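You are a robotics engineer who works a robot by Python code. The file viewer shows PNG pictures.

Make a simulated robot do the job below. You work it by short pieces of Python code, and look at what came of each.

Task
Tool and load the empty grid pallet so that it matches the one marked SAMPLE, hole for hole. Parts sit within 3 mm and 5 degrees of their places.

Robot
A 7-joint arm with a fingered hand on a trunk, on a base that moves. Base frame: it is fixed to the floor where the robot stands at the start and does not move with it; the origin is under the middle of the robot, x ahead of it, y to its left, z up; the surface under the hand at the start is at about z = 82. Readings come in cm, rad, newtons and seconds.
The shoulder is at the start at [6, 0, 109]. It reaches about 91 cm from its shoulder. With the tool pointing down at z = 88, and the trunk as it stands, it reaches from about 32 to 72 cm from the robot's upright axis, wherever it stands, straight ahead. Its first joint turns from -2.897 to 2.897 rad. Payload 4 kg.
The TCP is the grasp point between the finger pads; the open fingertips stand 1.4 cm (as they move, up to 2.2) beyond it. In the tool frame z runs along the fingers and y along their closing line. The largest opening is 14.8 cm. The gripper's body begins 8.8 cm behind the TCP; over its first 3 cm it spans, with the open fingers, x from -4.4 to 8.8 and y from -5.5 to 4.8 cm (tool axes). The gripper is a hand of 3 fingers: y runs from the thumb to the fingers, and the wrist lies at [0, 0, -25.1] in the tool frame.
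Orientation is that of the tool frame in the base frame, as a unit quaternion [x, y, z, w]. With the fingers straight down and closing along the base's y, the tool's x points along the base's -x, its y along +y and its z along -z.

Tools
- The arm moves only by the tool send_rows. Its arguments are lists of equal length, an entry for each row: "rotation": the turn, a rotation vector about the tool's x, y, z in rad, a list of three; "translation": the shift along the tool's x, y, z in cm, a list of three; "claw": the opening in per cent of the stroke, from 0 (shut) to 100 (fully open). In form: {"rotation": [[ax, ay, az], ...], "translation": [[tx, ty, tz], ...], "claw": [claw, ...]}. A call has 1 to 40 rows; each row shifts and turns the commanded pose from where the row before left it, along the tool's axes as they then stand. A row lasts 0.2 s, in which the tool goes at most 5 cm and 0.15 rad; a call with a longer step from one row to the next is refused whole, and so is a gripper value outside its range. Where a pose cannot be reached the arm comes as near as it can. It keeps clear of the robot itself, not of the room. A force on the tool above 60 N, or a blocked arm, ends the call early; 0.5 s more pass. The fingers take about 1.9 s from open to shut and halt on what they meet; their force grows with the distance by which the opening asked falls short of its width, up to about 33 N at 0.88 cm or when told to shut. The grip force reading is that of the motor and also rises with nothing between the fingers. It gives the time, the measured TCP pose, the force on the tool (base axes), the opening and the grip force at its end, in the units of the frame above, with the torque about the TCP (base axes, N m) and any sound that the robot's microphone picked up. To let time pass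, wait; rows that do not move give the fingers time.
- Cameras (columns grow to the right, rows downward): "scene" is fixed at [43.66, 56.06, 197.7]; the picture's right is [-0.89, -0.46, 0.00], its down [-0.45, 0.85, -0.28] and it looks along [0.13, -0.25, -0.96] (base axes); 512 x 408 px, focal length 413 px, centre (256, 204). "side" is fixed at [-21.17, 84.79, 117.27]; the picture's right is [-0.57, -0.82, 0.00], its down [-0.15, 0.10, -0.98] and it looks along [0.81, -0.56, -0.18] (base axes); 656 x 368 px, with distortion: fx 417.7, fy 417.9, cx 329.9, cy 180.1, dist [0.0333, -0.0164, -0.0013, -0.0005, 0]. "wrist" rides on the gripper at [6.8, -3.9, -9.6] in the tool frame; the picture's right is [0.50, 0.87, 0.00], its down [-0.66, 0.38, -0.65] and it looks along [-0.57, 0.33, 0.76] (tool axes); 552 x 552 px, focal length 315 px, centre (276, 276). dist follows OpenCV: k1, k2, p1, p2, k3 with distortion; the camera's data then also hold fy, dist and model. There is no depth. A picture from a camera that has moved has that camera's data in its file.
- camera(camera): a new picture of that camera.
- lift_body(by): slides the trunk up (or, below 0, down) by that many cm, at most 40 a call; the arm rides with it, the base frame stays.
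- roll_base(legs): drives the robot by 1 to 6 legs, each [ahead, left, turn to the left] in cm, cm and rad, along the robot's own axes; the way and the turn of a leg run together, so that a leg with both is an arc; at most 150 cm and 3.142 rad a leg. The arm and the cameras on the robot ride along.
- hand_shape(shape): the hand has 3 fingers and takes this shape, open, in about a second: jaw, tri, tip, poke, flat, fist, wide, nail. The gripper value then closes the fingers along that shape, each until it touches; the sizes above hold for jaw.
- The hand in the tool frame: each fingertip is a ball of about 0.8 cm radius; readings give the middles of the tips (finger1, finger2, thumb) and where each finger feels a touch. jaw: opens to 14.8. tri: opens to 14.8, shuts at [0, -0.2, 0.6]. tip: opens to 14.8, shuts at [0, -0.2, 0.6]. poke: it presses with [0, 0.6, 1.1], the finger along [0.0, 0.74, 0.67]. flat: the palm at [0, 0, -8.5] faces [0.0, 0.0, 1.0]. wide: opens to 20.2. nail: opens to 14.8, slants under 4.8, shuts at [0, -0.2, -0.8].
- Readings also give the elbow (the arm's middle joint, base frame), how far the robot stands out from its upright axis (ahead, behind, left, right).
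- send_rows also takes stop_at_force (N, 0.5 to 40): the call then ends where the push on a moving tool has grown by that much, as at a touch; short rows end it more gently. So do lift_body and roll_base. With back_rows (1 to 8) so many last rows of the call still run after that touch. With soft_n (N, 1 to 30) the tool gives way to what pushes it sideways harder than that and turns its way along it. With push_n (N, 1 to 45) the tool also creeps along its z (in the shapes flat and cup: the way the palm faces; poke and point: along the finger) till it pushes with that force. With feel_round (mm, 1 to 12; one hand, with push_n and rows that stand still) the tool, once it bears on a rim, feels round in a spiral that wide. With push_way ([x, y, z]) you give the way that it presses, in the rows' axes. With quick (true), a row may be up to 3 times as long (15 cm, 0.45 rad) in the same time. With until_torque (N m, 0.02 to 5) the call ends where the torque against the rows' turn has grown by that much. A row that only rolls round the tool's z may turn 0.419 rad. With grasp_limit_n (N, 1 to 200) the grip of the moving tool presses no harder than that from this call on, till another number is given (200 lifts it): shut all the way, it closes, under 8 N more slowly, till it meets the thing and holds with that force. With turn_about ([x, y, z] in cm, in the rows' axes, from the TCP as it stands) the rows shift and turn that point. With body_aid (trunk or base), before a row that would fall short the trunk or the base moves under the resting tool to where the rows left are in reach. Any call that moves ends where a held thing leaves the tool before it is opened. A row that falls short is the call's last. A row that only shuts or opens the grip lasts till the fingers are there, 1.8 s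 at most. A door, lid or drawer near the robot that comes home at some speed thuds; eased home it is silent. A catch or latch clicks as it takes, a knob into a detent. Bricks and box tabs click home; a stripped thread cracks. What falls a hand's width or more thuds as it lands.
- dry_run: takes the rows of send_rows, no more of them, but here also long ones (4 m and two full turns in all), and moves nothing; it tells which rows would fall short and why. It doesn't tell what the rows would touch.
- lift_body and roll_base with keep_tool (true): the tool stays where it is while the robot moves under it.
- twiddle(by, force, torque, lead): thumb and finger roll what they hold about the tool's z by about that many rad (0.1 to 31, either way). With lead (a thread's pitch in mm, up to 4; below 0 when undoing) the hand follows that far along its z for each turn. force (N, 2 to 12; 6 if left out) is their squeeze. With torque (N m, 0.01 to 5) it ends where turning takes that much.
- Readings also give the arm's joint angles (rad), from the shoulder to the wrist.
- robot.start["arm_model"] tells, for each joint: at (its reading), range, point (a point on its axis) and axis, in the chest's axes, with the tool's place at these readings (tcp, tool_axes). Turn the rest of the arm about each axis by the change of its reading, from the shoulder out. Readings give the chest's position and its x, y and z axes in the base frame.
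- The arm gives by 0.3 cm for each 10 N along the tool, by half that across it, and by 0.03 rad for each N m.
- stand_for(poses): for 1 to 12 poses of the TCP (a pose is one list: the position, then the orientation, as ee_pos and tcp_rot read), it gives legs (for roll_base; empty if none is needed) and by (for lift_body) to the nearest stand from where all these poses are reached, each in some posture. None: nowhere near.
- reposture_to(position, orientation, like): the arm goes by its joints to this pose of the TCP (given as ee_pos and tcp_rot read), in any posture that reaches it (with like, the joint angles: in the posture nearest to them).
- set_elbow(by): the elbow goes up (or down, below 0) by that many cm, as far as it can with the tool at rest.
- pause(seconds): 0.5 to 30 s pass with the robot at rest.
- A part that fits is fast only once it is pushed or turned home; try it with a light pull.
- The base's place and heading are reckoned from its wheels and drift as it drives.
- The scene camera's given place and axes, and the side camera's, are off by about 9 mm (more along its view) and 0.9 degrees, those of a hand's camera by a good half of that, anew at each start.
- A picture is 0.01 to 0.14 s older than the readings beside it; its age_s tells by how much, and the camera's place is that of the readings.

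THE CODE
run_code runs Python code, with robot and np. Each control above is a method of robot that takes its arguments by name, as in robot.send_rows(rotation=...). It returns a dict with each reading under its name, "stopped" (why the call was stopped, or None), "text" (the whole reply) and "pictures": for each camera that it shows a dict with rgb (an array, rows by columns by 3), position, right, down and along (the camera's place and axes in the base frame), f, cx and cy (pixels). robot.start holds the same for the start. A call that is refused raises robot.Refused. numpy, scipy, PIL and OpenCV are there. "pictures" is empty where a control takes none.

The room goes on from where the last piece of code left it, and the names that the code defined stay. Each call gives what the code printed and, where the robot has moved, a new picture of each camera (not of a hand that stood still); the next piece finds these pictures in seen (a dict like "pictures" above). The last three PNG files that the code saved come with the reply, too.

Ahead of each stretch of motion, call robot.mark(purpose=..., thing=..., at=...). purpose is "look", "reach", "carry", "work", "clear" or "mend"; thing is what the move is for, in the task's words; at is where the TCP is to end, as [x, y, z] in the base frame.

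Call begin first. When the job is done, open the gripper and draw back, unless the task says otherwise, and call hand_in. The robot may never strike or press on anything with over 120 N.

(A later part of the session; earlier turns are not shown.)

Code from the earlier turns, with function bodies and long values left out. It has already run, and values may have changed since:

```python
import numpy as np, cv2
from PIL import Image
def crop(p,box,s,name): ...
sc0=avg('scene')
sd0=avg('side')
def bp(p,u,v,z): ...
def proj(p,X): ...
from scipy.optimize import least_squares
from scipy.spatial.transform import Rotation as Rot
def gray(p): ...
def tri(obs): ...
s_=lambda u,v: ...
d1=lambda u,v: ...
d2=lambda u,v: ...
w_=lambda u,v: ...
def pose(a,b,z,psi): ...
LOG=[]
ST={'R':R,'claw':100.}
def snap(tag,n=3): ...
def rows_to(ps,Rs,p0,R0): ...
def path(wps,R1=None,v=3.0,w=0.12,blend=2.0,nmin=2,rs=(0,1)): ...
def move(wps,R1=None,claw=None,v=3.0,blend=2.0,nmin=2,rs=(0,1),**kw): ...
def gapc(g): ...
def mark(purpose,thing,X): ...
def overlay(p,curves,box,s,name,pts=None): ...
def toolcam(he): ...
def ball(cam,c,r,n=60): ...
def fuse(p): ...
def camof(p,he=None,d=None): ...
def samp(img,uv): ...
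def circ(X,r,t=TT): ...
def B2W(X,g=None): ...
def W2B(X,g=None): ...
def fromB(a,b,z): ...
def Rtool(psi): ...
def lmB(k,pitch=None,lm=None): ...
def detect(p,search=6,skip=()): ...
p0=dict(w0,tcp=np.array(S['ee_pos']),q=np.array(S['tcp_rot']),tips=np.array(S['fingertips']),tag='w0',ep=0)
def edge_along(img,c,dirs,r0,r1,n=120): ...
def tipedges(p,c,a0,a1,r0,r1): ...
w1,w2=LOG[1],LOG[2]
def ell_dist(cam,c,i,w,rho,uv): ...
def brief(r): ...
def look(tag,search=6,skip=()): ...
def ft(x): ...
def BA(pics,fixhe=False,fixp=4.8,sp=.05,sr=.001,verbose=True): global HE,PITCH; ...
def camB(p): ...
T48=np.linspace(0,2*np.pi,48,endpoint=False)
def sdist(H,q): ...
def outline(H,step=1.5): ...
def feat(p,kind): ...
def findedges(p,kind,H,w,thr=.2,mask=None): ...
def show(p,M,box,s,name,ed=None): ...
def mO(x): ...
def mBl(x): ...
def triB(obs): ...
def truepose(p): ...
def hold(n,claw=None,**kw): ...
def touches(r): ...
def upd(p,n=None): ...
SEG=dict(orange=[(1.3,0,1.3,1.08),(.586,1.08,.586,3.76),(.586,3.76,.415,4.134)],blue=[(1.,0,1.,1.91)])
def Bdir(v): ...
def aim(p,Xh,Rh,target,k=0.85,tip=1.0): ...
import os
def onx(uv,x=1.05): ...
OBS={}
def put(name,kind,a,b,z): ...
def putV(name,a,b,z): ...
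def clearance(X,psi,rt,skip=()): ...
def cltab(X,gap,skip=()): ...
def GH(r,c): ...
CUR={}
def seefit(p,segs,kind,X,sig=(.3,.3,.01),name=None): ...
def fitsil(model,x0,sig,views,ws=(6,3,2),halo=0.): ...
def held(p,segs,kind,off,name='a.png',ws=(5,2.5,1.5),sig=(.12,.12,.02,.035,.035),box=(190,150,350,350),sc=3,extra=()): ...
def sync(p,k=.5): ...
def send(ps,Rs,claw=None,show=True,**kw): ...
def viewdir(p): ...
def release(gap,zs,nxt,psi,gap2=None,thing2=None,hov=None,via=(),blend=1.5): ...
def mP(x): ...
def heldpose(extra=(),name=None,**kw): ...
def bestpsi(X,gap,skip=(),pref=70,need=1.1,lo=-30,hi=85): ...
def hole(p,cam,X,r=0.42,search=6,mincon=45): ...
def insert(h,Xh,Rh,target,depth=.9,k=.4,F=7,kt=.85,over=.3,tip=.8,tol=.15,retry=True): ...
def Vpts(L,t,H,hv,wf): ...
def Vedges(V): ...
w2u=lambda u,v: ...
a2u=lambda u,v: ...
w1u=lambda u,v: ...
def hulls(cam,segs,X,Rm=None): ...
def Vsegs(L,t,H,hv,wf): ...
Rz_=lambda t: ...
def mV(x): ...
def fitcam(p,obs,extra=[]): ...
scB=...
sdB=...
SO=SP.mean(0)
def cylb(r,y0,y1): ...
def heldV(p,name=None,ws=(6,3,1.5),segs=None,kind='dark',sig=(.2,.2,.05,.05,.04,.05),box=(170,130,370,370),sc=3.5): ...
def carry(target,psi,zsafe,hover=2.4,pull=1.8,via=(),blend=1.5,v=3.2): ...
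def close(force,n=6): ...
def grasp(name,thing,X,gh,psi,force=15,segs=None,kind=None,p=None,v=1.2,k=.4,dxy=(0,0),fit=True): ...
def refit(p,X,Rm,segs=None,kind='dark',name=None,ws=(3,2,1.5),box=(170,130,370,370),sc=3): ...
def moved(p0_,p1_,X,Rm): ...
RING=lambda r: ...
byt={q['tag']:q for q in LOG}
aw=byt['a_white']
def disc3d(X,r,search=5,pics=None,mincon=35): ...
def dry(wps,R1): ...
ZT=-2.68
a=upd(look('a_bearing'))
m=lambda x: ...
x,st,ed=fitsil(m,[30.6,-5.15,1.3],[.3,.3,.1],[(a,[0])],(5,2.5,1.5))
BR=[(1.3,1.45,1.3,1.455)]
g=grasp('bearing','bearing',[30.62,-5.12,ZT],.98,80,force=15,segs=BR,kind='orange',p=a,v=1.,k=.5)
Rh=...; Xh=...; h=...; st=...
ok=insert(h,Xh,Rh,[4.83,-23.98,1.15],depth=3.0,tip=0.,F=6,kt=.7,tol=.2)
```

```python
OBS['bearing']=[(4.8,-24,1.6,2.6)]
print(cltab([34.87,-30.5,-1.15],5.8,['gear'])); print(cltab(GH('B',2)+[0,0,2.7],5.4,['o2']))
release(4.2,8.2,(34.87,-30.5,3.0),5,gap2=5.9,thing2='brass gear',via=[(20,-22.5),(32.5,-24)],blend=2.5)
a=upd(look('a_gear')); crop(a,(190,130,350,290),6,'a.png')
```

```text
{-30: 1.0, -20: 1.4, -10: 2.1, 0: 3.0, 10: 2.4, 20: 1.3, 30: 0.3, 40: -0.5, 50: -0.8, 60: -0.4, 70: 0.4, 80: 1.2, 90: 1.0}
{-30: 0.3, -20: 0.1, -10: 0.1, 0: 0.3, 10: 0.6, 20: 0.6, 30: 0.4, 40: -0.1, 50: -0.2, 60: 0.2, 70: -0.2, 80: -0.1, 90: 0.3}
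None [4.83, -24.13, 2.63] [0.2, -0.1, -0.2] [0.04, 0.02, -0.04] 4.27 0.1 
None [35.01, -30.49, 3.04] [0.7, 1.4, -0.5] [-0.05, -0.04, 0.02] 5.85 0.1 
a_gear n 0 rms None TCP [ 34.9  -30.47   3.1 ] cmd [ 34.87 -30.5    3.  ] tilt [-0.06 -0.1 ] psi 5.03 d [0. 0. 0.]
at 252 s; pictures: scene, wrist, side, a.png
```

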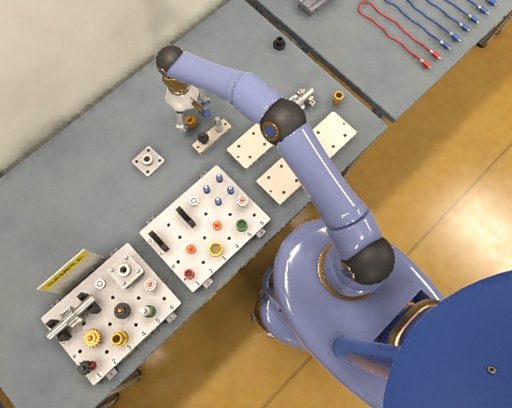

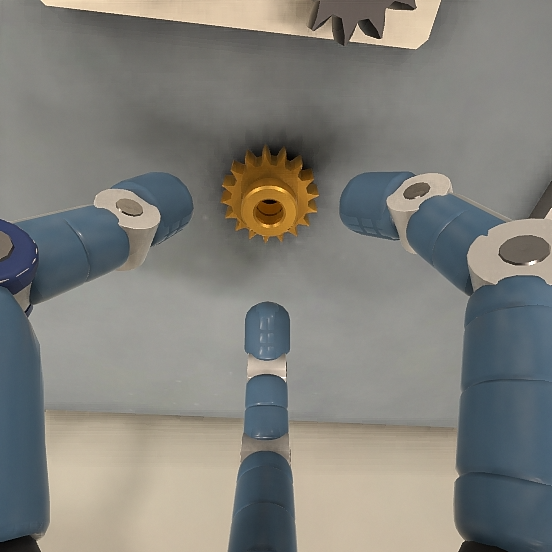

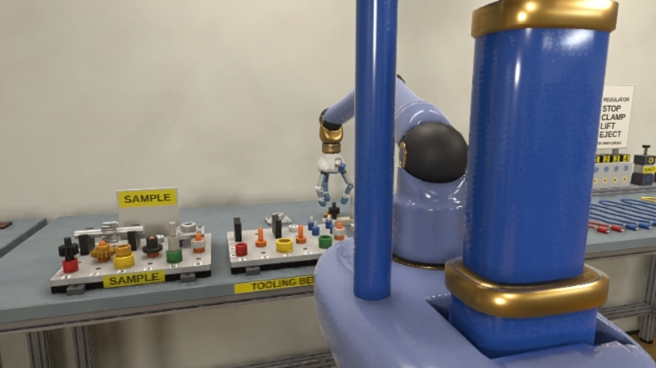

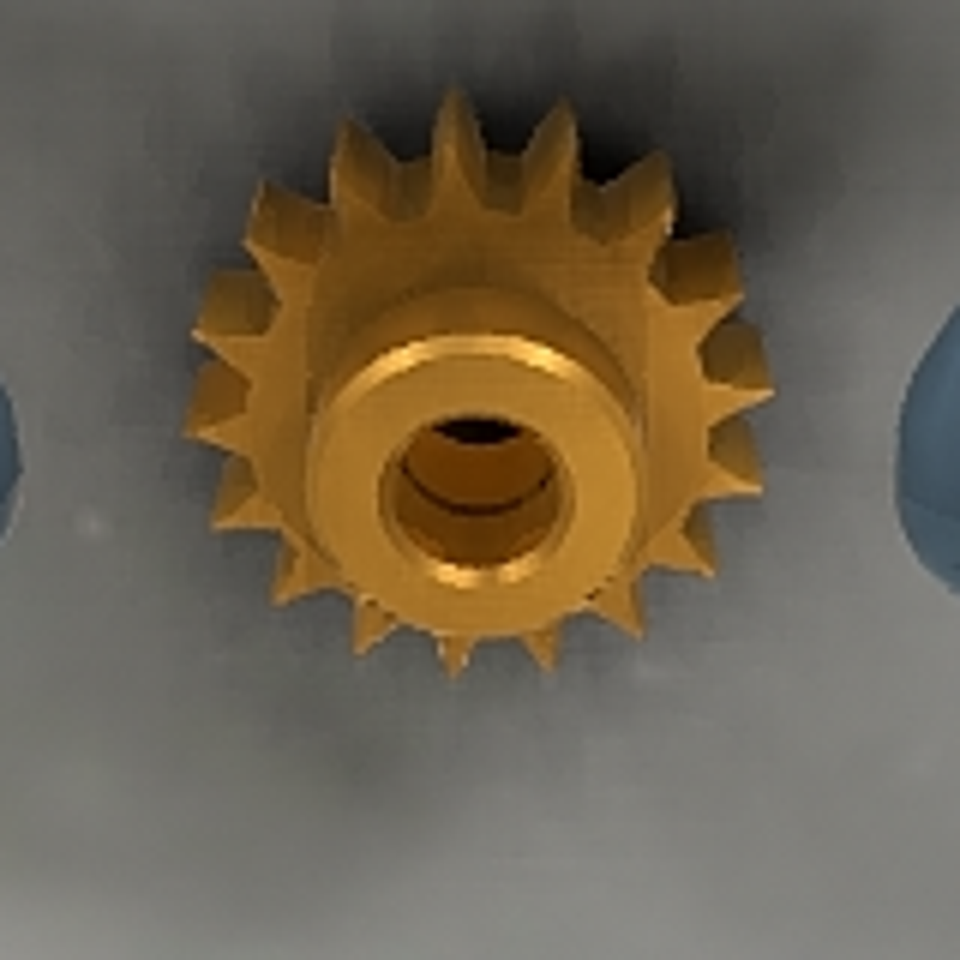

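```python
top=np.array([(667,230),(745,297),(774,391),(762,492),(715,574),(641,638),(552,672),(456,683),(358,657),(275,604),(212,528),(185,433),(192,333),(246,240)])/6+[190,130]
bot=np.array([(263,181),(346,116),(456,86),(567,93),(666,149),(730,235)])/6+[190,130]; cB=camB(a)
P_=np.array([bp(cB,*u,-1.5) for u in top]); an=np.degrees(np.unwrap(np.arctan2(*(P_[:,:2]-[34.87,-30.5]).T[::-1]))); print(np.diff(an).round(1))
N=17; sg=np.sign(np.diff(an).mean())
def fg(x):
    t=x[3]+sg*2*np.pi/N*np.arange(14); tb=x[3]+sg*2*np.pi/N*np.arange(-4,2)
    return np.r_[(proj(cB,circ([x[0],x[1],ZT+x[4]],x[2],t))-top).ravel(),(proj(cB,circ([x[0],x[1],ZT],x[2],tb))-bot).ravel()]
rr=least_squares(fg,[34.87,-30.5,2.4,np.radians(an[0]),1.2]); xg=rr.x; print(xg.round(2),np.abs(rr.fun).max().round(2),'phase',np.degrees(xg[3])%(360/N))
print('hub',[bp(cB,190+u/6,130+v/6,-.6).round(2) for u,v in[(308,490),(643,490),(477,497),(381,497),(573,497)]])
def phase(img,cam,X,r,N,rs=(0,)):
    t=np.linspace(0,2*np.pi,360,endpoint=False); v=sum(samp(img,proj(cam,circ(X,r+d,t))) for d in rs); v=v-v.mean(); F=np.fft.rfft(v)
    return round(float(np.degrees(-np.angle(F[N]))/N%(360/N)),1),round(float(abs(F[N])/np.sqrt((abs(F[5:40])**2).sum())),2),int(abs(F[5:40]).argmax()+5)
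yel=feat(sc0,'yellow'); lum=gray(sc0)
print('loose',phase(feat(a,'yellow'),cB,[xg[0],xg[1],ZT+xg[4]],2.2,17),phase(lum,scB,[xg[0],xg[1],ZT+xg[4]],2.1,17,(-.1,0,.1)))
print('sample',phase(lum,scB,SO+GH('B',2)+[0,0,1.15+xg[4]],2.1,17,(-.1,0,.1)))
```

```text
[-19.5 -19.5 -21.  -19.9 -20.7 -20.1 -20.3 -21.4 -21.4 -21.7 -22.1 -21.9 -22.4]
[ 34.9  -30.41   2.3    2.57   1.23] 2.96 phase 20.21997291140344
hub [array([ 34.98, -31.67,  -0.6 ]), array([ 34.74, -29.17,  -0.6 ]), array([ 34.92, -30.4 ,  -0.6 ]), array([ 34.99, -31.12,  -0.6 ]), array([ 34.85, -29.69,  -0.6 ])]
loose (20.4, 0.45, 16) (20.6, 0.62, 17)
sample (16.4, 0.71, 17)
at 252 s; pictures: none, as the robot has not moved
```

```python
def teeth(N,r0,r1,z0,z1,w=.36,wt=.02):
    out=[]
    for k in range(N):
        t=2*np.pi*k/N; d=2*np.pi/N
        out.append(np.array([[r*np.cos(t+s*d),r*np.sin(t+s*d),z] for r,s in[(r0-.05,-w),(r0-.05,w),((r0+r1)/2,-w*.62),((r0+r1)/2,w*.62),(r1,-wt),(r1,wt)] for z in(z0,z1)]))
    return out
GE=[(1.85,0,1.85,1.23),(1.27,1.23,1.27,2.05)]+teeth(17,1.85,2.33,0,1.23)
Xa,Ra=refit(a,np.array([xg[0],xg[1],ZT]),Rz_(np.radians(20.4)),GE,'yellow',None)
def grasp2(name,thing,X,gh,psi,force,p,k=.5,dxy=(0,0),v=.9):
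    sync(p,k); X=np.array(X,float); Tg=B2W(X+[dxy[0],dxy[1],gh+.6]); mark('reach',thing,Tg)
    r=move([Tg],Rtool(psi),v=v,stop_at_force=4)
    if r['stopped'] and r['ee_pos'][2]-Tg[2]>.35: return None
    close(force)
    g=upd(look('g_'+name)); T,Rr=truepose(g); off=Rr.inv().apply(B2W(X)-T); print('off',off.round(2)); sync(g,.3)
    CUR.clear(); CUR.update(name=name,thing=thing,off=off,g=g,X=X); OBS.pop(name,None); return g
g=grasp2('gear','brass gear',[xg[0],xg[1],ZT],.86,-2,15,a)
Xg,Rg=refit(g,np.array([xg[0],xg[1],ZT]),Rz_(np.radians(20.4)),GE,'yellow','a.png',ws=(4,2,1.5),sc=3)
```

```text
base [ 34.94 -30.41  -2.81] rot [-0.5 -1.3 20.2] (215, 0.24, 0.87, -0.32)
None [35.15, -30.31, -1.1] [0.5, 0.6, -0.3] [0.03, 0.0, 0.01] 5.85 0.0 
None [35.01, -30.32, -1.18] [0.4, 0.1, 1.4] [-0.01, 0.03, -0.02] 4.05 14.6 
[[2.06, 1.54, 0.44], [-2.03, 1.43, 0.47], [-0.03, -2.82, 0.54]] {'touch': [[1.92, 1.19, 0.58], [-1.98, 1.14, 0.58], [-0.03, -2.55, 0.61]]}
g_gear n 0 rms None TCP [ 34.95 -30.32  -1.08] cmd [ 34.9  -30.41  -1.22] tilt [-0.18  0.08] psi -1.79 d [0. 0. 0.]
off [-0.   -0.09  1.6 ]
base [ 34.66 -30.46  -2.6 ] rot [-0.2  6.  15.1] (209, 0.29, 0.77, -0.12)
at 256 s; pictures: scene, wrist, side, a.png
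```

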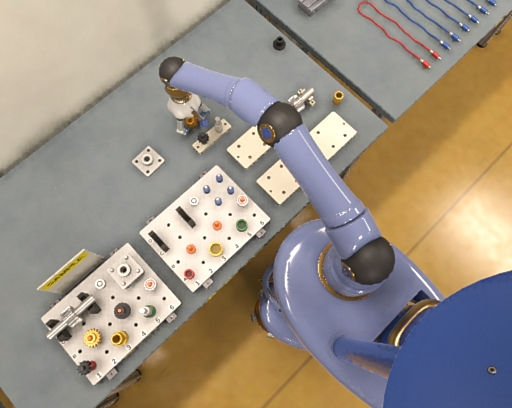

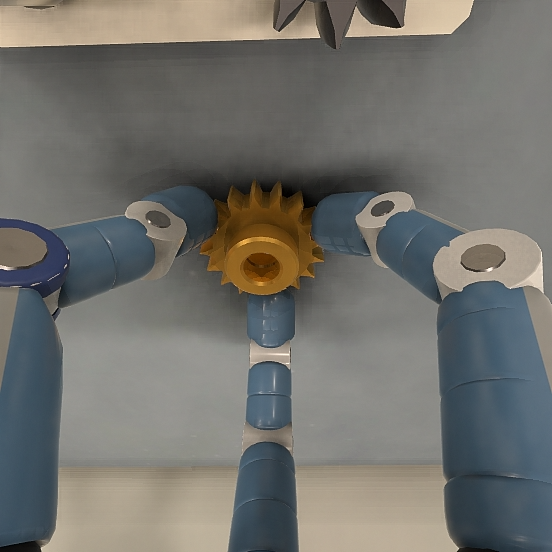

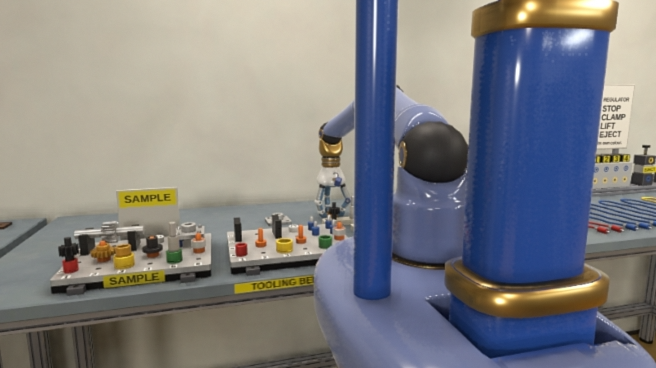

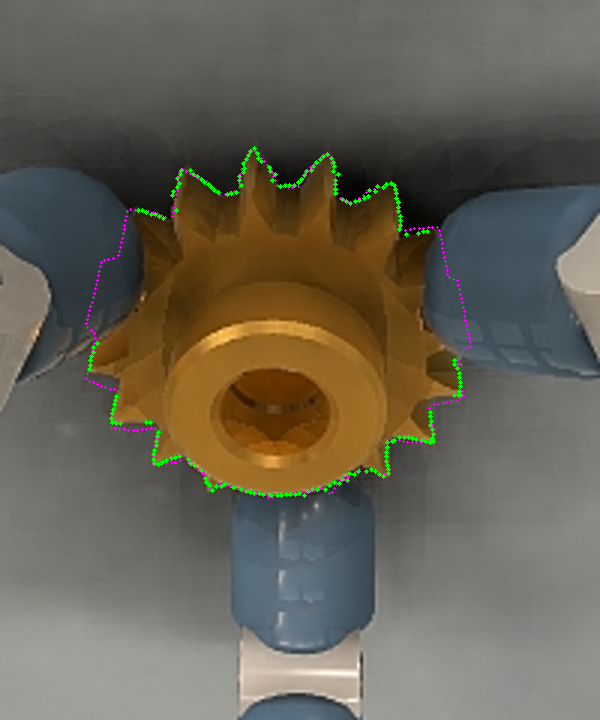

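```python
h=carry(GH('B',2)+[0,0,1.15],19,6.4,hover=4.4,pull=0); print(ST['R']['fingertips'],touches(ST['R']))
Xh,Rh=refit(h,*moved(g,h,Xg,Rg),GE,'yellow','a.png',ws=(4,2,1.5),box=(190,160,340,310),sc=6)
xp,st=seefit(h,SEG['orange'],'orange',GH('B',2)); print(xp.round(2),st)
```

```text
None [4.89, -4.64, 7.18] [0.2, 0.5, -1.7] [-0.02, 0.03, 0.01] 4.12 14.9 
h_gear n 4 rms 0.03 TCP [ 4.81 -4.66  7.2 ] cmd [ 4.81 -4.71  7.15] tilt [-0.05 -0.04] psi 18.89 d [-0.05 -0.02 -0.02]
[[2.16, 1.06, 0.51], [-2.11, 1.12, 0.5], [-0.02, -3.11, 0.53]] {'touch': [[2.04, 0.75, 0.64], [-1.98, 0.75, 0.62], [0.02, -2.83, 0.68]]}
base [ 4.5  -5.05  5.61] rot [-3.2 13.8 30.9] (84, 0.51, 0.62, 0.04)
[ 4.87 -4.81 -0.  ] (66, 0.1, 0.98, 0.0)
at 261 s; pictures: scene, wrist, side, a.png
```

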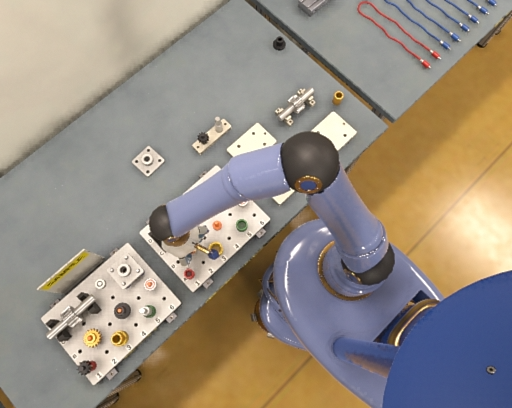

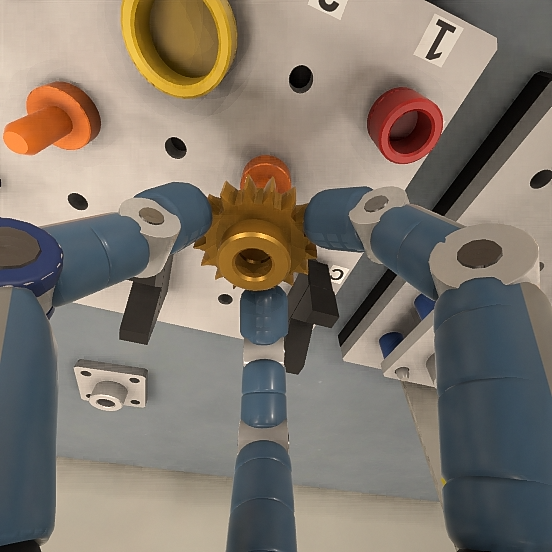

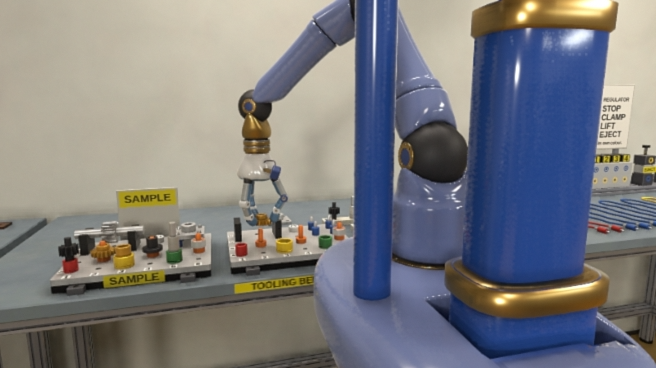

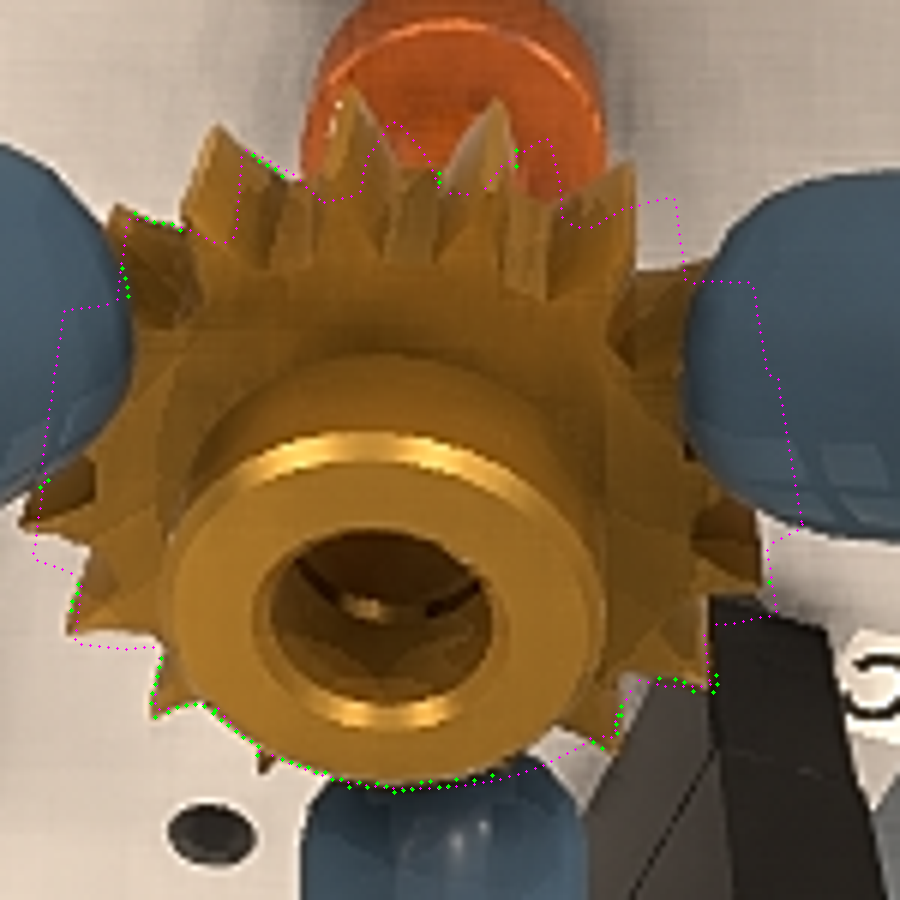

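```python
def gearfit(p,top,bot,bore,X0,free=False,dims=(2.33,1.23,2.08)):
    cB=camB(p)
    def f(x):
        R_,t_,h_=x[6:9] if free else dims; Rm=Rot.from_rotvec([x[3],x[4],0]).as_matrix(); o=[]
        for D,z in((top,t_),(bot,0)):
            k=np.array(list(D)); o.append((proj(cB,circ([0,0,z],R_,x[5]-2*np.pi/17*k)@Rm.T+x[:3])-np.array(list(D.values()))).ravel())
        o.append((proj(cB,np.array([0,0,h_])@Rm.T+x[:3])[0]-bore))
        if free: o.append(np.r_[(x[2]-ZT)*100,x[3:5]*1000])
        return np.concatenate(o)
    best=min((least_squares(f,np.r_[X0,0,0,t,dims if free else []],loss='soft_l1',f_scale=.5) for t in np.arange(0,6.28,1.)),key=lambda r:r.cost); x=best.x
    print(x[:3].round(2),np.degrees(x[3:5]).round(1),'phase',(np.degrees(x[5])%(360/17)).round(1),x[6:].round(2),np.abs(best.fun).max().round(2),np.abs(best.fun).mean().round(2)); return x
xa=gearfit(a,{i:u for i,u in enumerate(top)},{i-4:u for i,u in enumerate(bot)},np.array([477,503])/6+[190,130],[34.9,-30.4,ZT],True)
cv=lambda D:{k:np.array(u)/6+[190,160] for k,u in D.items()}
xh=gearfit(h,cv({7:(762,588),8:(712,692),9:(612,757),12:(260,775),13:(151,718),14:(67,633),15:(19,523)}),cv({0:(118,205),1:(218,123),2:(349,88),3:(498,98),4:(631,163)}),np.array([385,626])/6+[190,160],[4.8,-4.8,5.6],dims=tuple(xa[6:9]))
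```

```text
[ 34.91 -30.41  -2.68] [0. 0.] phase 20.3 [2.31 1.18 2.19] 3.38 0.27
[ 4.66 -5.08  5.48] [ 1.9 -0.5] phase 14.5 [] 1.05 0.3
at 261 s; pictures: none, as the robot has not moved
```

```python
Xh=xh[:3]; Rh=Rot.from_rotvec([xh[3],xh[4],np.radians(-1.9)]).as_matrix()
print(clearance(GH('B',2)+[0.15,.4,2.8],21,2.9,['o2']),clearance(GH('B',2)+[0,0,2.8],21,3.5,['o2']))
ok=insert(h,Xh+.03*viewdir(h),Rh,[4.84,-4.81,1.15],depth=3.0,tip=0.,F=6,kt=.9,tol=.2); print(ok)
```

```text
0.9014994974568227 0.6968325350382807
None [5.0, -4.29, 6.22] [0.0, -0.1, -0.9] [0.04, 0.02, 0.02] 4.07 14.5 
p_gear n 4 rms 0.05 TCP [ 4.99 -4.34  6.23] cmd [ 5.01 -4.33  6.31] tilt [-2.06  0.23] psi 20.76 d [-0.04 -0.03 -0.02]
stopped in row 12: the force on the tool changed by as much  [5.04, -4.38, 3.05] [0.3, -0.6, 1.3] [0.0, -0.05, -0.05] 4.07 15.2 
i_gear n 2 rms 0.06 TCP [ 4.96 -4.41  2.98] cmd [ 5.01 -4.33  3.05] tilt [-2.03  0.14] psi 20.75 d [-0.06 -0.02 -0.06]
over seat by 0.12 xy err [-0.05 -0.08]
True
at 265 s; pictures: scene, wrist, side
```

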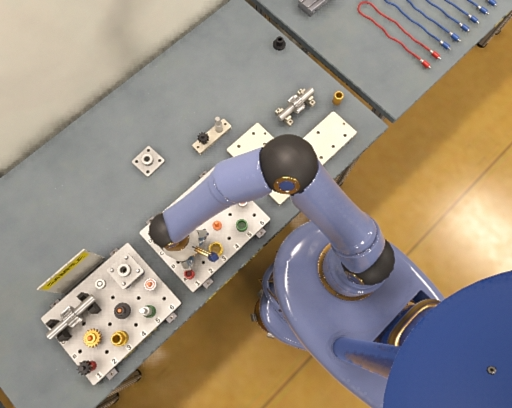

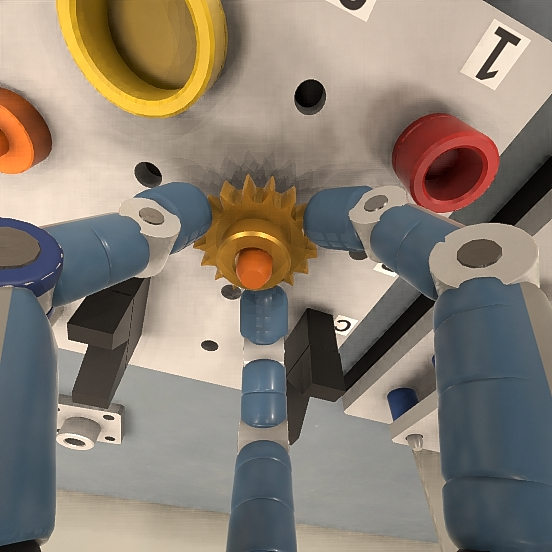

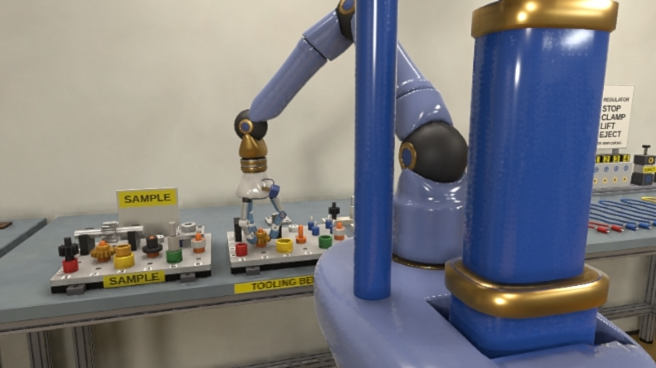

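```python
OBS['gear']=[(4.8,-4.8,2.35,2.4),(4.8,-4.8,1.3,3.3)]
mark('clear','brass gear',fromB(4.85,-4.75,8))
r=hold(1,gapc(5.4)); print(r['fingertips'],touches(r))
c=W2B(ST['cp']); nxt=(33.88,-13.1,3.4); mark('reach','flange plate',B2W(nxt))
ps,Rs=path([fromB(4.88,-4.7,c[2]+.1),fromB(4.88,-4.7,7.6),fromB(nxt[0],nxt[1],7.6),B2W(nxt)],Rtool(63.6),v=3.0,blend=1.2,rs=(.18,.95))
k=next(i for i,q in enumerate(ps) if W2B(q)[2]>7); send(ps,Rs,[gapc(5.4)]*k+[gapc(4.5)]*(len(ps)-k))
a=upd(look('a_plate')); crop(a,(130,100,410,320),3.5,'a.png')
```

```text
None [5.04, -4.38, 3.0] [-0.9, 0.4, 1.3] [-0.01, 0.05, 0.04] 5.45 0.0 
[[3.05, 1.69, 0.51], [-2.98, 1.68, 0.58], [0.0, -3.47, 0.64]] {}
None [33.62, -13.3, 3.22] [0.0, 0.3, -0.6] [0.0, -0.03, -0.03] 4.52 0.0 
a_plate n 0 rms None TCP [ 33.66 -13.34   3.23] cmd [ 33.88 -13.1    3.4 ] tilt [0.02 0.12] psi 63.7 d [0. 0. 0.]
at 270 s; pictures: scene, wrist, side, a.png
```

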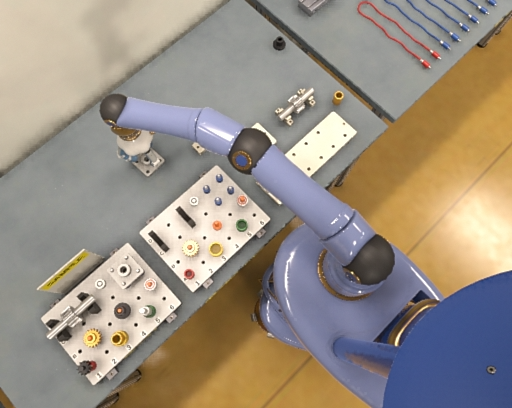

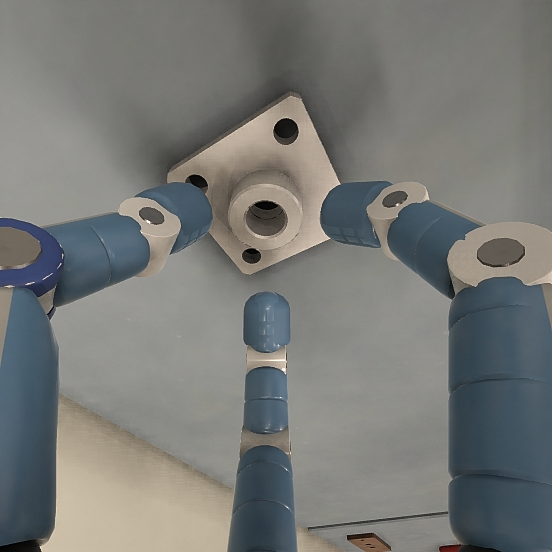

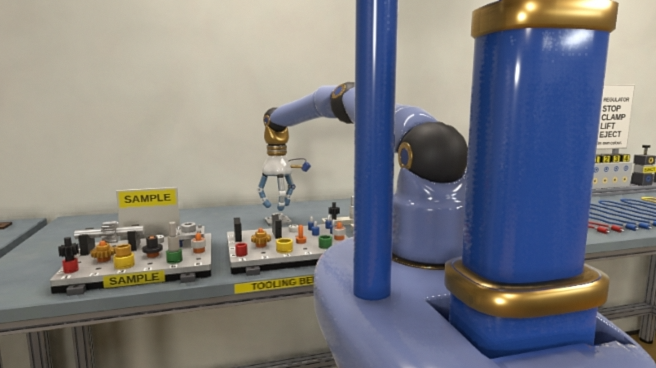

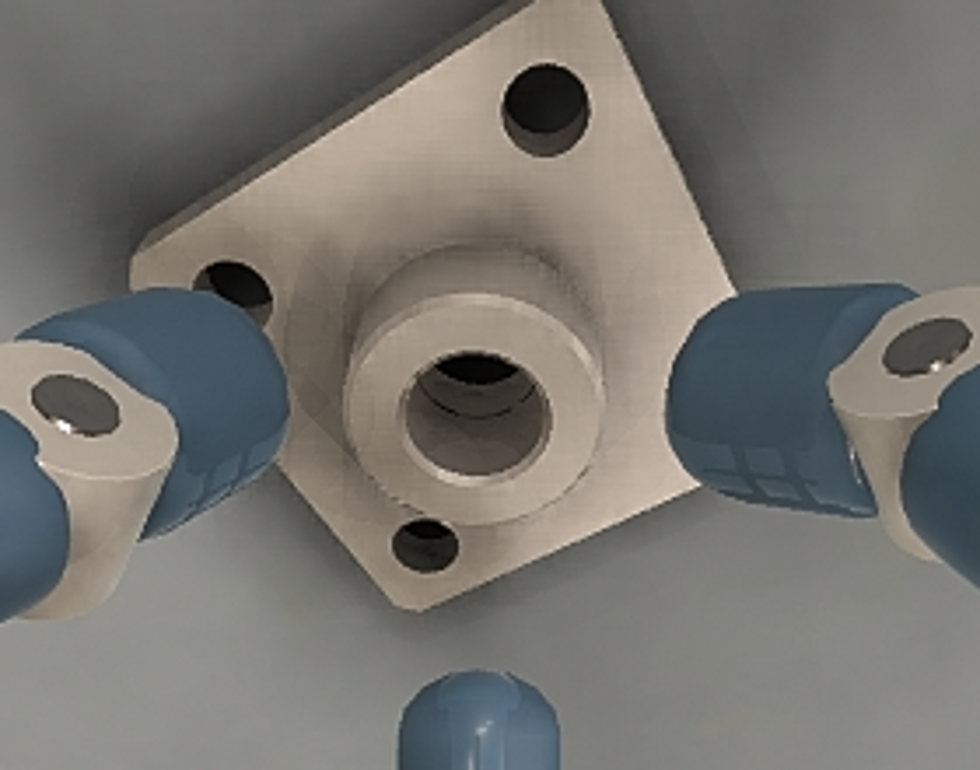

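```python
def plateM(X,Rm,S=3.5,rh=.52,rb=.9,zb=2.39,ch=.25):
    sq=np.array([[sx*u,sy*v,z] for sx in(-1,1) for sy in(-1,1) for u,v in((S,S-ch),(S-ch,S)) for z in(.78,.781)])
    return [([sq],X,Rm,'light'),([(rb,zb,rb,zb+.001)],X,Rm,'dark')]+[([circ([sx*2.4,sy*2.4,.78],rh,T48)],X,Rm,'dark') for sx in(-1,1) for sy in(-1,1)]
m=lambda x:plateM(np.array([x[0],x[1],ZT]),Rz_(x[2]),*x[3:7])
xpl,st,ed=fitsil(m,[33.88,-13.1,.063,3.5,.52,.9,2.39],[.2,.2,.03,.1,.05,.1,.1],[(a,list(range(6)))],(4,2,1.5)); print(xpl.round(3),st)
def platefit(p,X,Rm,name=None,ws=(5,2.5,1.5)):
    m=lambda x:plateM(X+x[:3],Rot.from_rotvec(x[3:]).as_matrix()@Rm,*xpl[3:7])
    x,st,ed=fitsil(m,np.zeros(6),[.2,.2,.1,.04,.04,.04],[(p,list(range(6)))],ws,halo=.1); M=m(x)
    if name: show(p,M,(140,100,410,350),3,name,ed[0])
    print('base',M[0][1].round(2),'rot',np.degrees(Rot.from_matrix(M[0][2]).as_rotvec()).round(1),st,[len(e) for e in ed[0]]); return M[0][1],M[0][2]
X0=np.array([xpl[0],xpl[1],ZT]); R0=Rz_(xpl[2])
g=grasp2('plate','flange plate',X0,1.88,60+np.degrees(xpl[2]),20,a,k=.6)
Xg,Rg=platefit(g,X0,R0,'a.png')
```

```text
[ 33.852 -13.154   0.067   3.505   0.527   0.906   2.352] (464, 0.11, 0.96, 0.0)
None [33.97, -13.17, -0.23] [0.8, -0.3, 0.0] [-0.01, 0.0, -0.01] 4.52 0.0 
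None [34.0, -13.16, -0.19] [-0.6, -0.3, -0.3] [-0.04, 0.01, 0.02] 3.12 20.3 
[[1.86, 1.15, 0.49], [-1.9, 1.14, 0.54], [0.05, -1.95, 0.48]] {'touch': [[1.48, 1.05, 0.49], [-1.5, 0.92, 0.49], [0.11, -1.57, 0.54]]}
g_plate n 0 rms None TCP [ 33.9  -13.15  -0.15] cmd [ 33.85 -13.15  -0.2 ] tilt [-0.05  0.14] psi 63.7 d [0. 0. 0.]
off [0.04 0.03 2.53]
base [ 33.77 -13.07  -2.51] rot [-0.3  0.1  2.9] (475, 0.13, 0.93, 0.06) [276, 89, 67, 33, 1, 9]
at 274 s; pictures: scene, wrist, side, a.png
```

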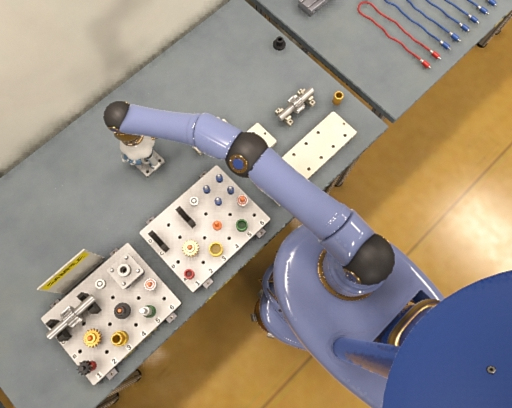

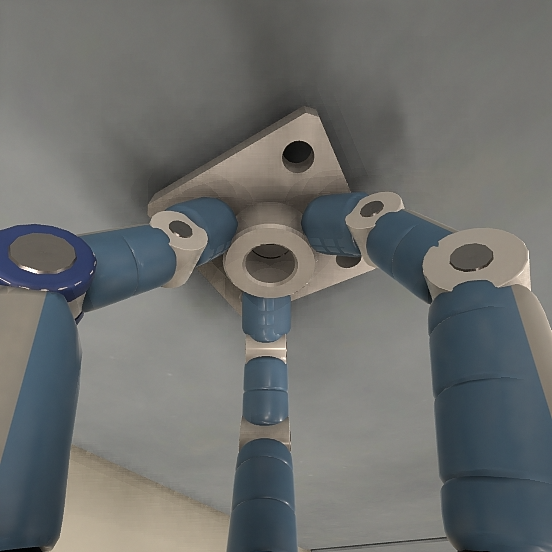

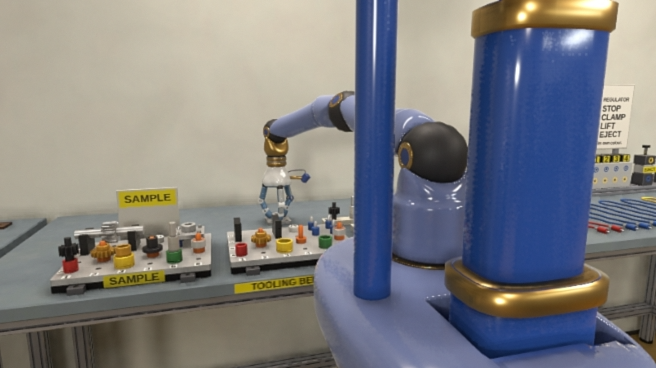

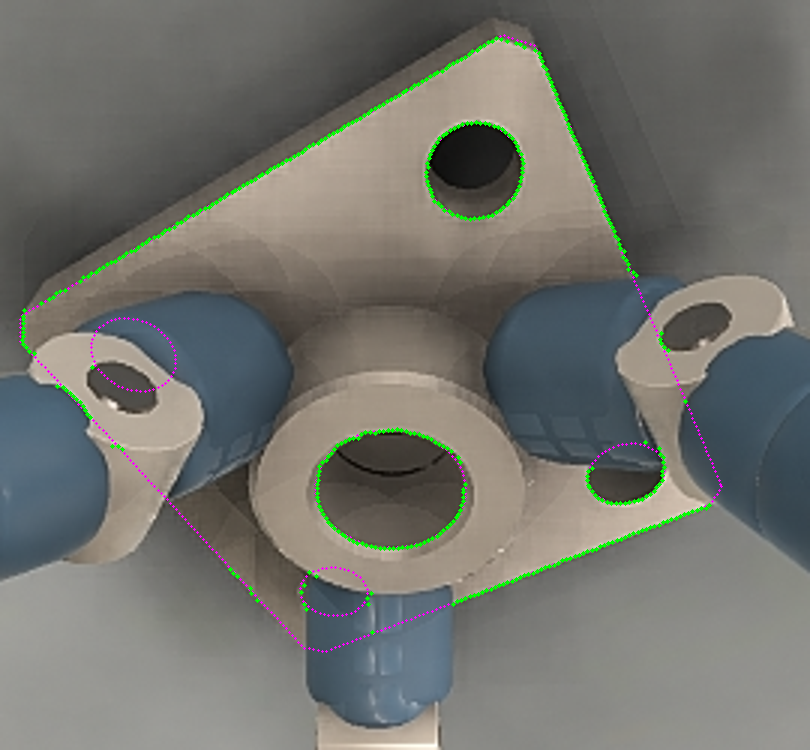

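```python
T,Rr=truepose(g); CUR['off']=Rr.inv().apply(B2W(Xg)-T)
h=carry([12,-21.6,1.9],60.8,5.7,hover=2.9,pull=0,v=2.8)
Xh,Rh=platefit(h,*moved(g,h,Xg,Rg),'a.png')
print(seefit(h,SEG['blue'],'blue',GH('C',6)))
BA([q for q in LOG if len(q['obs'])>=4][-25:],fixhe=True,verbose=1) if 0 else None
for t in('h_bearing','h_white','a_red'):
    print(t,[seefit(byt[t] if t in byt else [q for q in LOG if q['tag']==t][0],SEG['blue'],'blue',GH(*k))[0][:2].round(2).tolist() for k in(('C',5),('D',5),('D',6))])
```

```text
None [12.25, -21.77, 7.25] [-0.3, 0.6, -1.6] [0.0, 0.01, -0.03] 3.07 20.2 
h_plate n 2 rms 0.06 TCP [ 12.14 -21.84   7.27] cmd [ 12.13 -21.69   7.16] tilt [ 0.19 -0.09] psi 61.21 d [-0.03 -0.05 -0.02]
base [ 12.   -21.72   4.93] rot [-0.1  0.1  1.4] (337, 0.22, 0.86, 0.0) [138, 92, 61, 33, 2, 11]
(array([  9.61219125, -23.94464809,  -0.00047908]), (56, 0.2, 0.96, 0.0))
h_bearing [[9.61, -19.16], [14.49, -19.2], [14.0, -23.79]]
Traceback (most recent call last):
  File "code25", line 24, in seefit
    m=lambda x:[(segs,x,None,kind)]; x,st,ed=fitsil(m,X,sig,[(p,[0])],(5,2.5,1.5))
                                             ~~~~~~^^^^^^^^^^^^^^^^^^^^^^^^^^^^^^^
  File "code26", line 11, in fitsil
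    y=least_squares(f,y,diff_step=None,max_nfev=20,method='lm').x
      ~~~~~~~~~~~~~^^^^^^^^^^^^^^^^^^^^^^^^^^^^^^^^^^^^^^^^^^^^
  File "code26", line 9, in f
    e=e_(y); s=.5 if w<4 else 1.5
  File "code26", line 7, in e_
    M=model(x0+y[:n]*sig); return np.concatenate([sdist(hulls(c,*M[i][:3]),q)-y[n]*halo for (p,idx),c,e in zip(views,cams,ed) for i,q in zip(idx,e) if len(q)])
                                  ~~~~~~~~~~~~~~^^^^^^^^^^^^^^^^^^^^^^^^^^^^^^^^^^^^^^^^^^^^^^^^^^^^^^^^^^^^^^^^^^^^^^^^^^^^^^^^^^^^^^^^^^^^^^^^^^^^^^^^^^^^^^^
ValueError: need at least one array to concatenate
at 278 s; pictures: scene, wrist, side, a.png
```

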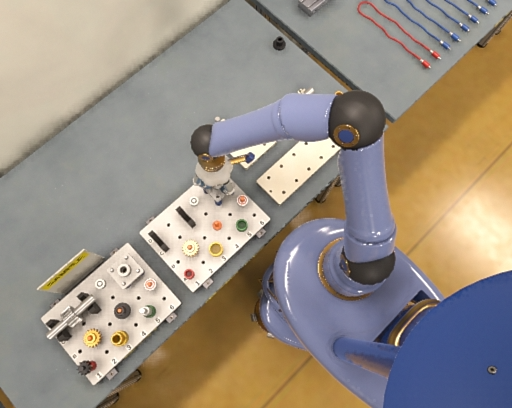

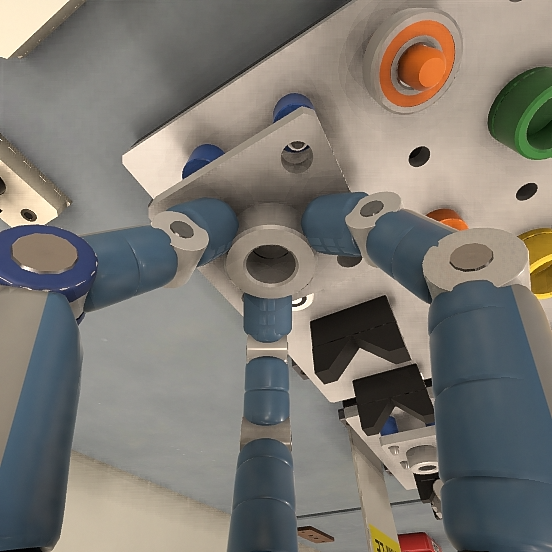

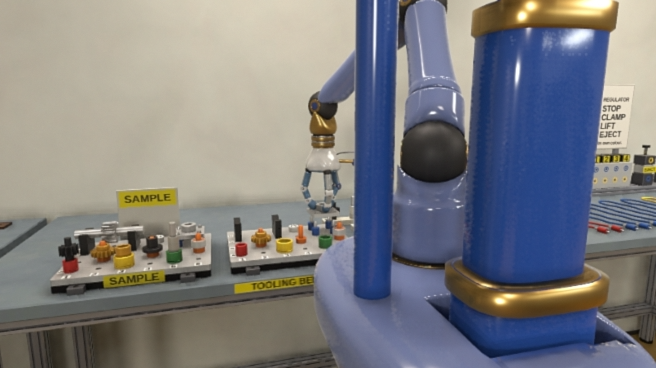

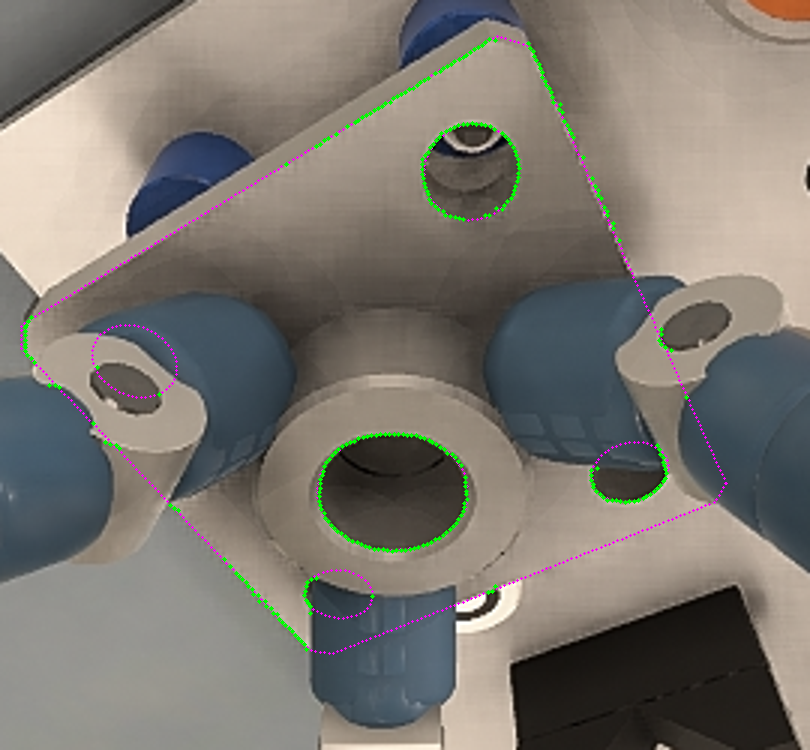

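```python
ok=insert(h,Xh+.05*viewdir(h),Rh,[12.02,-21.57,1.9],depth=1.65,tip=0.,F=7,kt=1.,tol=.2); print(ok)
Xi,Ri=platefit(CUR['i'],*moved(h,CUR['i'],Xh,Rh))
# gear shaft, loose and on the sample
byt={q['tag']:q for q in LOG}
crop(byt['a_yellow'],(150,230,480,420),3.2,'a.png')
```

```text
None [12.17, -21.57, 6.41] [-0.1, 0.9, -3.3] [0.04, -0.02, 0.02] 3.03 20.3 
p_plate n 1 rms 0.01 TCP [ 12.23 -21.59   6.45] cmd [ 12.15 -21.7    6.34] tilt [ 0.35 -0.4 ] psi 59.68 d [0.05 0.02 0.01]
stopped in row 8: the force on the tool changed by as much a [12.17, -21.57, 4.49] [0.4, -0.7, 2.0] [-0.02, 0.02, 0.03] 3.07 20.1 
i_plate n 2 rms 0.02 TCP [ 12.14 -21.63   4.45] cmd [ 12.15 -21.7    4.49] tilt [ 0.24 -0.35] psi 59.67 d [-0.03 -0.02 -0.05]
over seat by 0.21 xy err [-0.01  0.08]
False
base [ 12.01 -21.51   2.15] rot [-0.3  0.  -0.6] (277, 0.29, 0.77, 0.09) [111, 85, 49, 21, 1, 10]
at 281 s; pictures: scene, wrist, side, a.png
```

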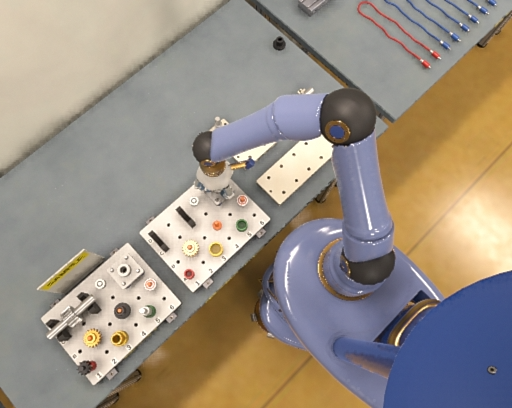

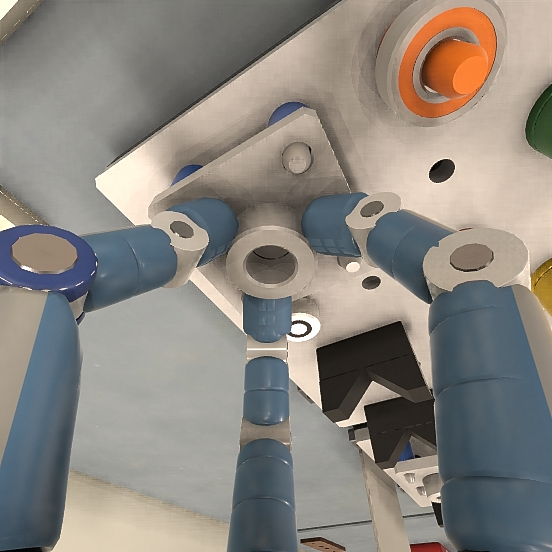

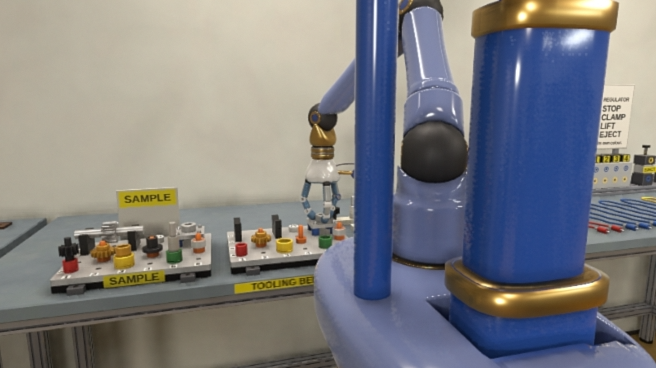

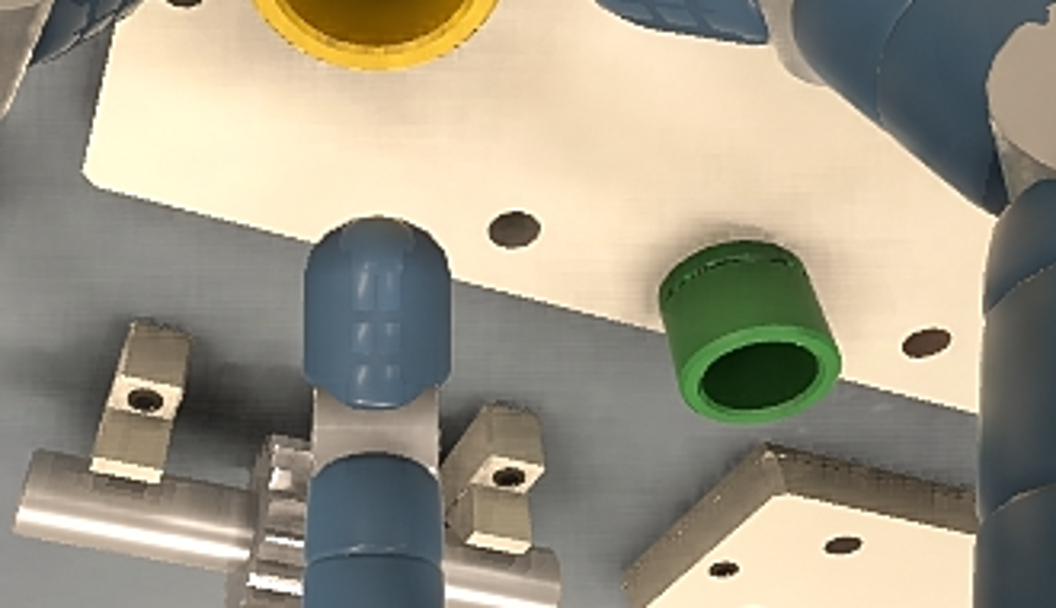

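```python
def shaftM(X,Rm,r,L,rg,g0,g1,kind='any'): return [([cylb(r,-L/2,L/2),cylb(rg,g0,g1)],X,Rm,kind)]
m=lambda x:[([cylb(x[4],-x[5]/2,x[5]/2)],np.array(x[:3]),Rz_(x[3]),'any')]
xs,st,ed=fitsil(m,[16,-57,.9,0,.9,14],[.3,.3,.3,.02,.1,.3],[(q,[0]) for q in(w1,aw,p0,byt['a_yellow'],byt['a_green'])],(3,2,1.5)); print(xs.round(3),st)
M=shaftM(xs[:3],Rz_(xs[3]),xs[4],xs[5],2.45,-1.3,1.3)
show(w1,M,(50,130,210,250),5,'a.png'); show(aw,M,(40,270,280,400),3.4,'b.png')
zS=2.61+xs[4]*np.sqrt(2); MS=shaftM(SO+[12,-4.8,zS],None,xs[4],xs[5],2.45,-1.3,1.3)[0]
overlay(sc0,[outline(hulls(scB,*MS[:3]),.6)[0]],(40,285,105,345),9,'c.png'); overlay(sd0,[outline(hulls(sdB,*MS[:3]),.6)[0]],(65,212,155,252),9,'d.png')
ims=[Image.open(n) for n in('a.png','b.png','c.png','d.png')]; W=Image.new('RGB',(1620,1140)); W.paste(ims[0],(0,0)); W.paste(ims[1],(800,0)); W.paste(ims[2],(0,600)); W.paste(ims[3],(600,600)); W.save('a.png')
for n in('b.png','c.png','d.png'): os.remove(n)
```

```text
[ 16.019 -56.982   0.716   0.008   0.944  13.748] (614, 0.47, 0.68, 0.0)
at 281 s; pictures: a.png
```

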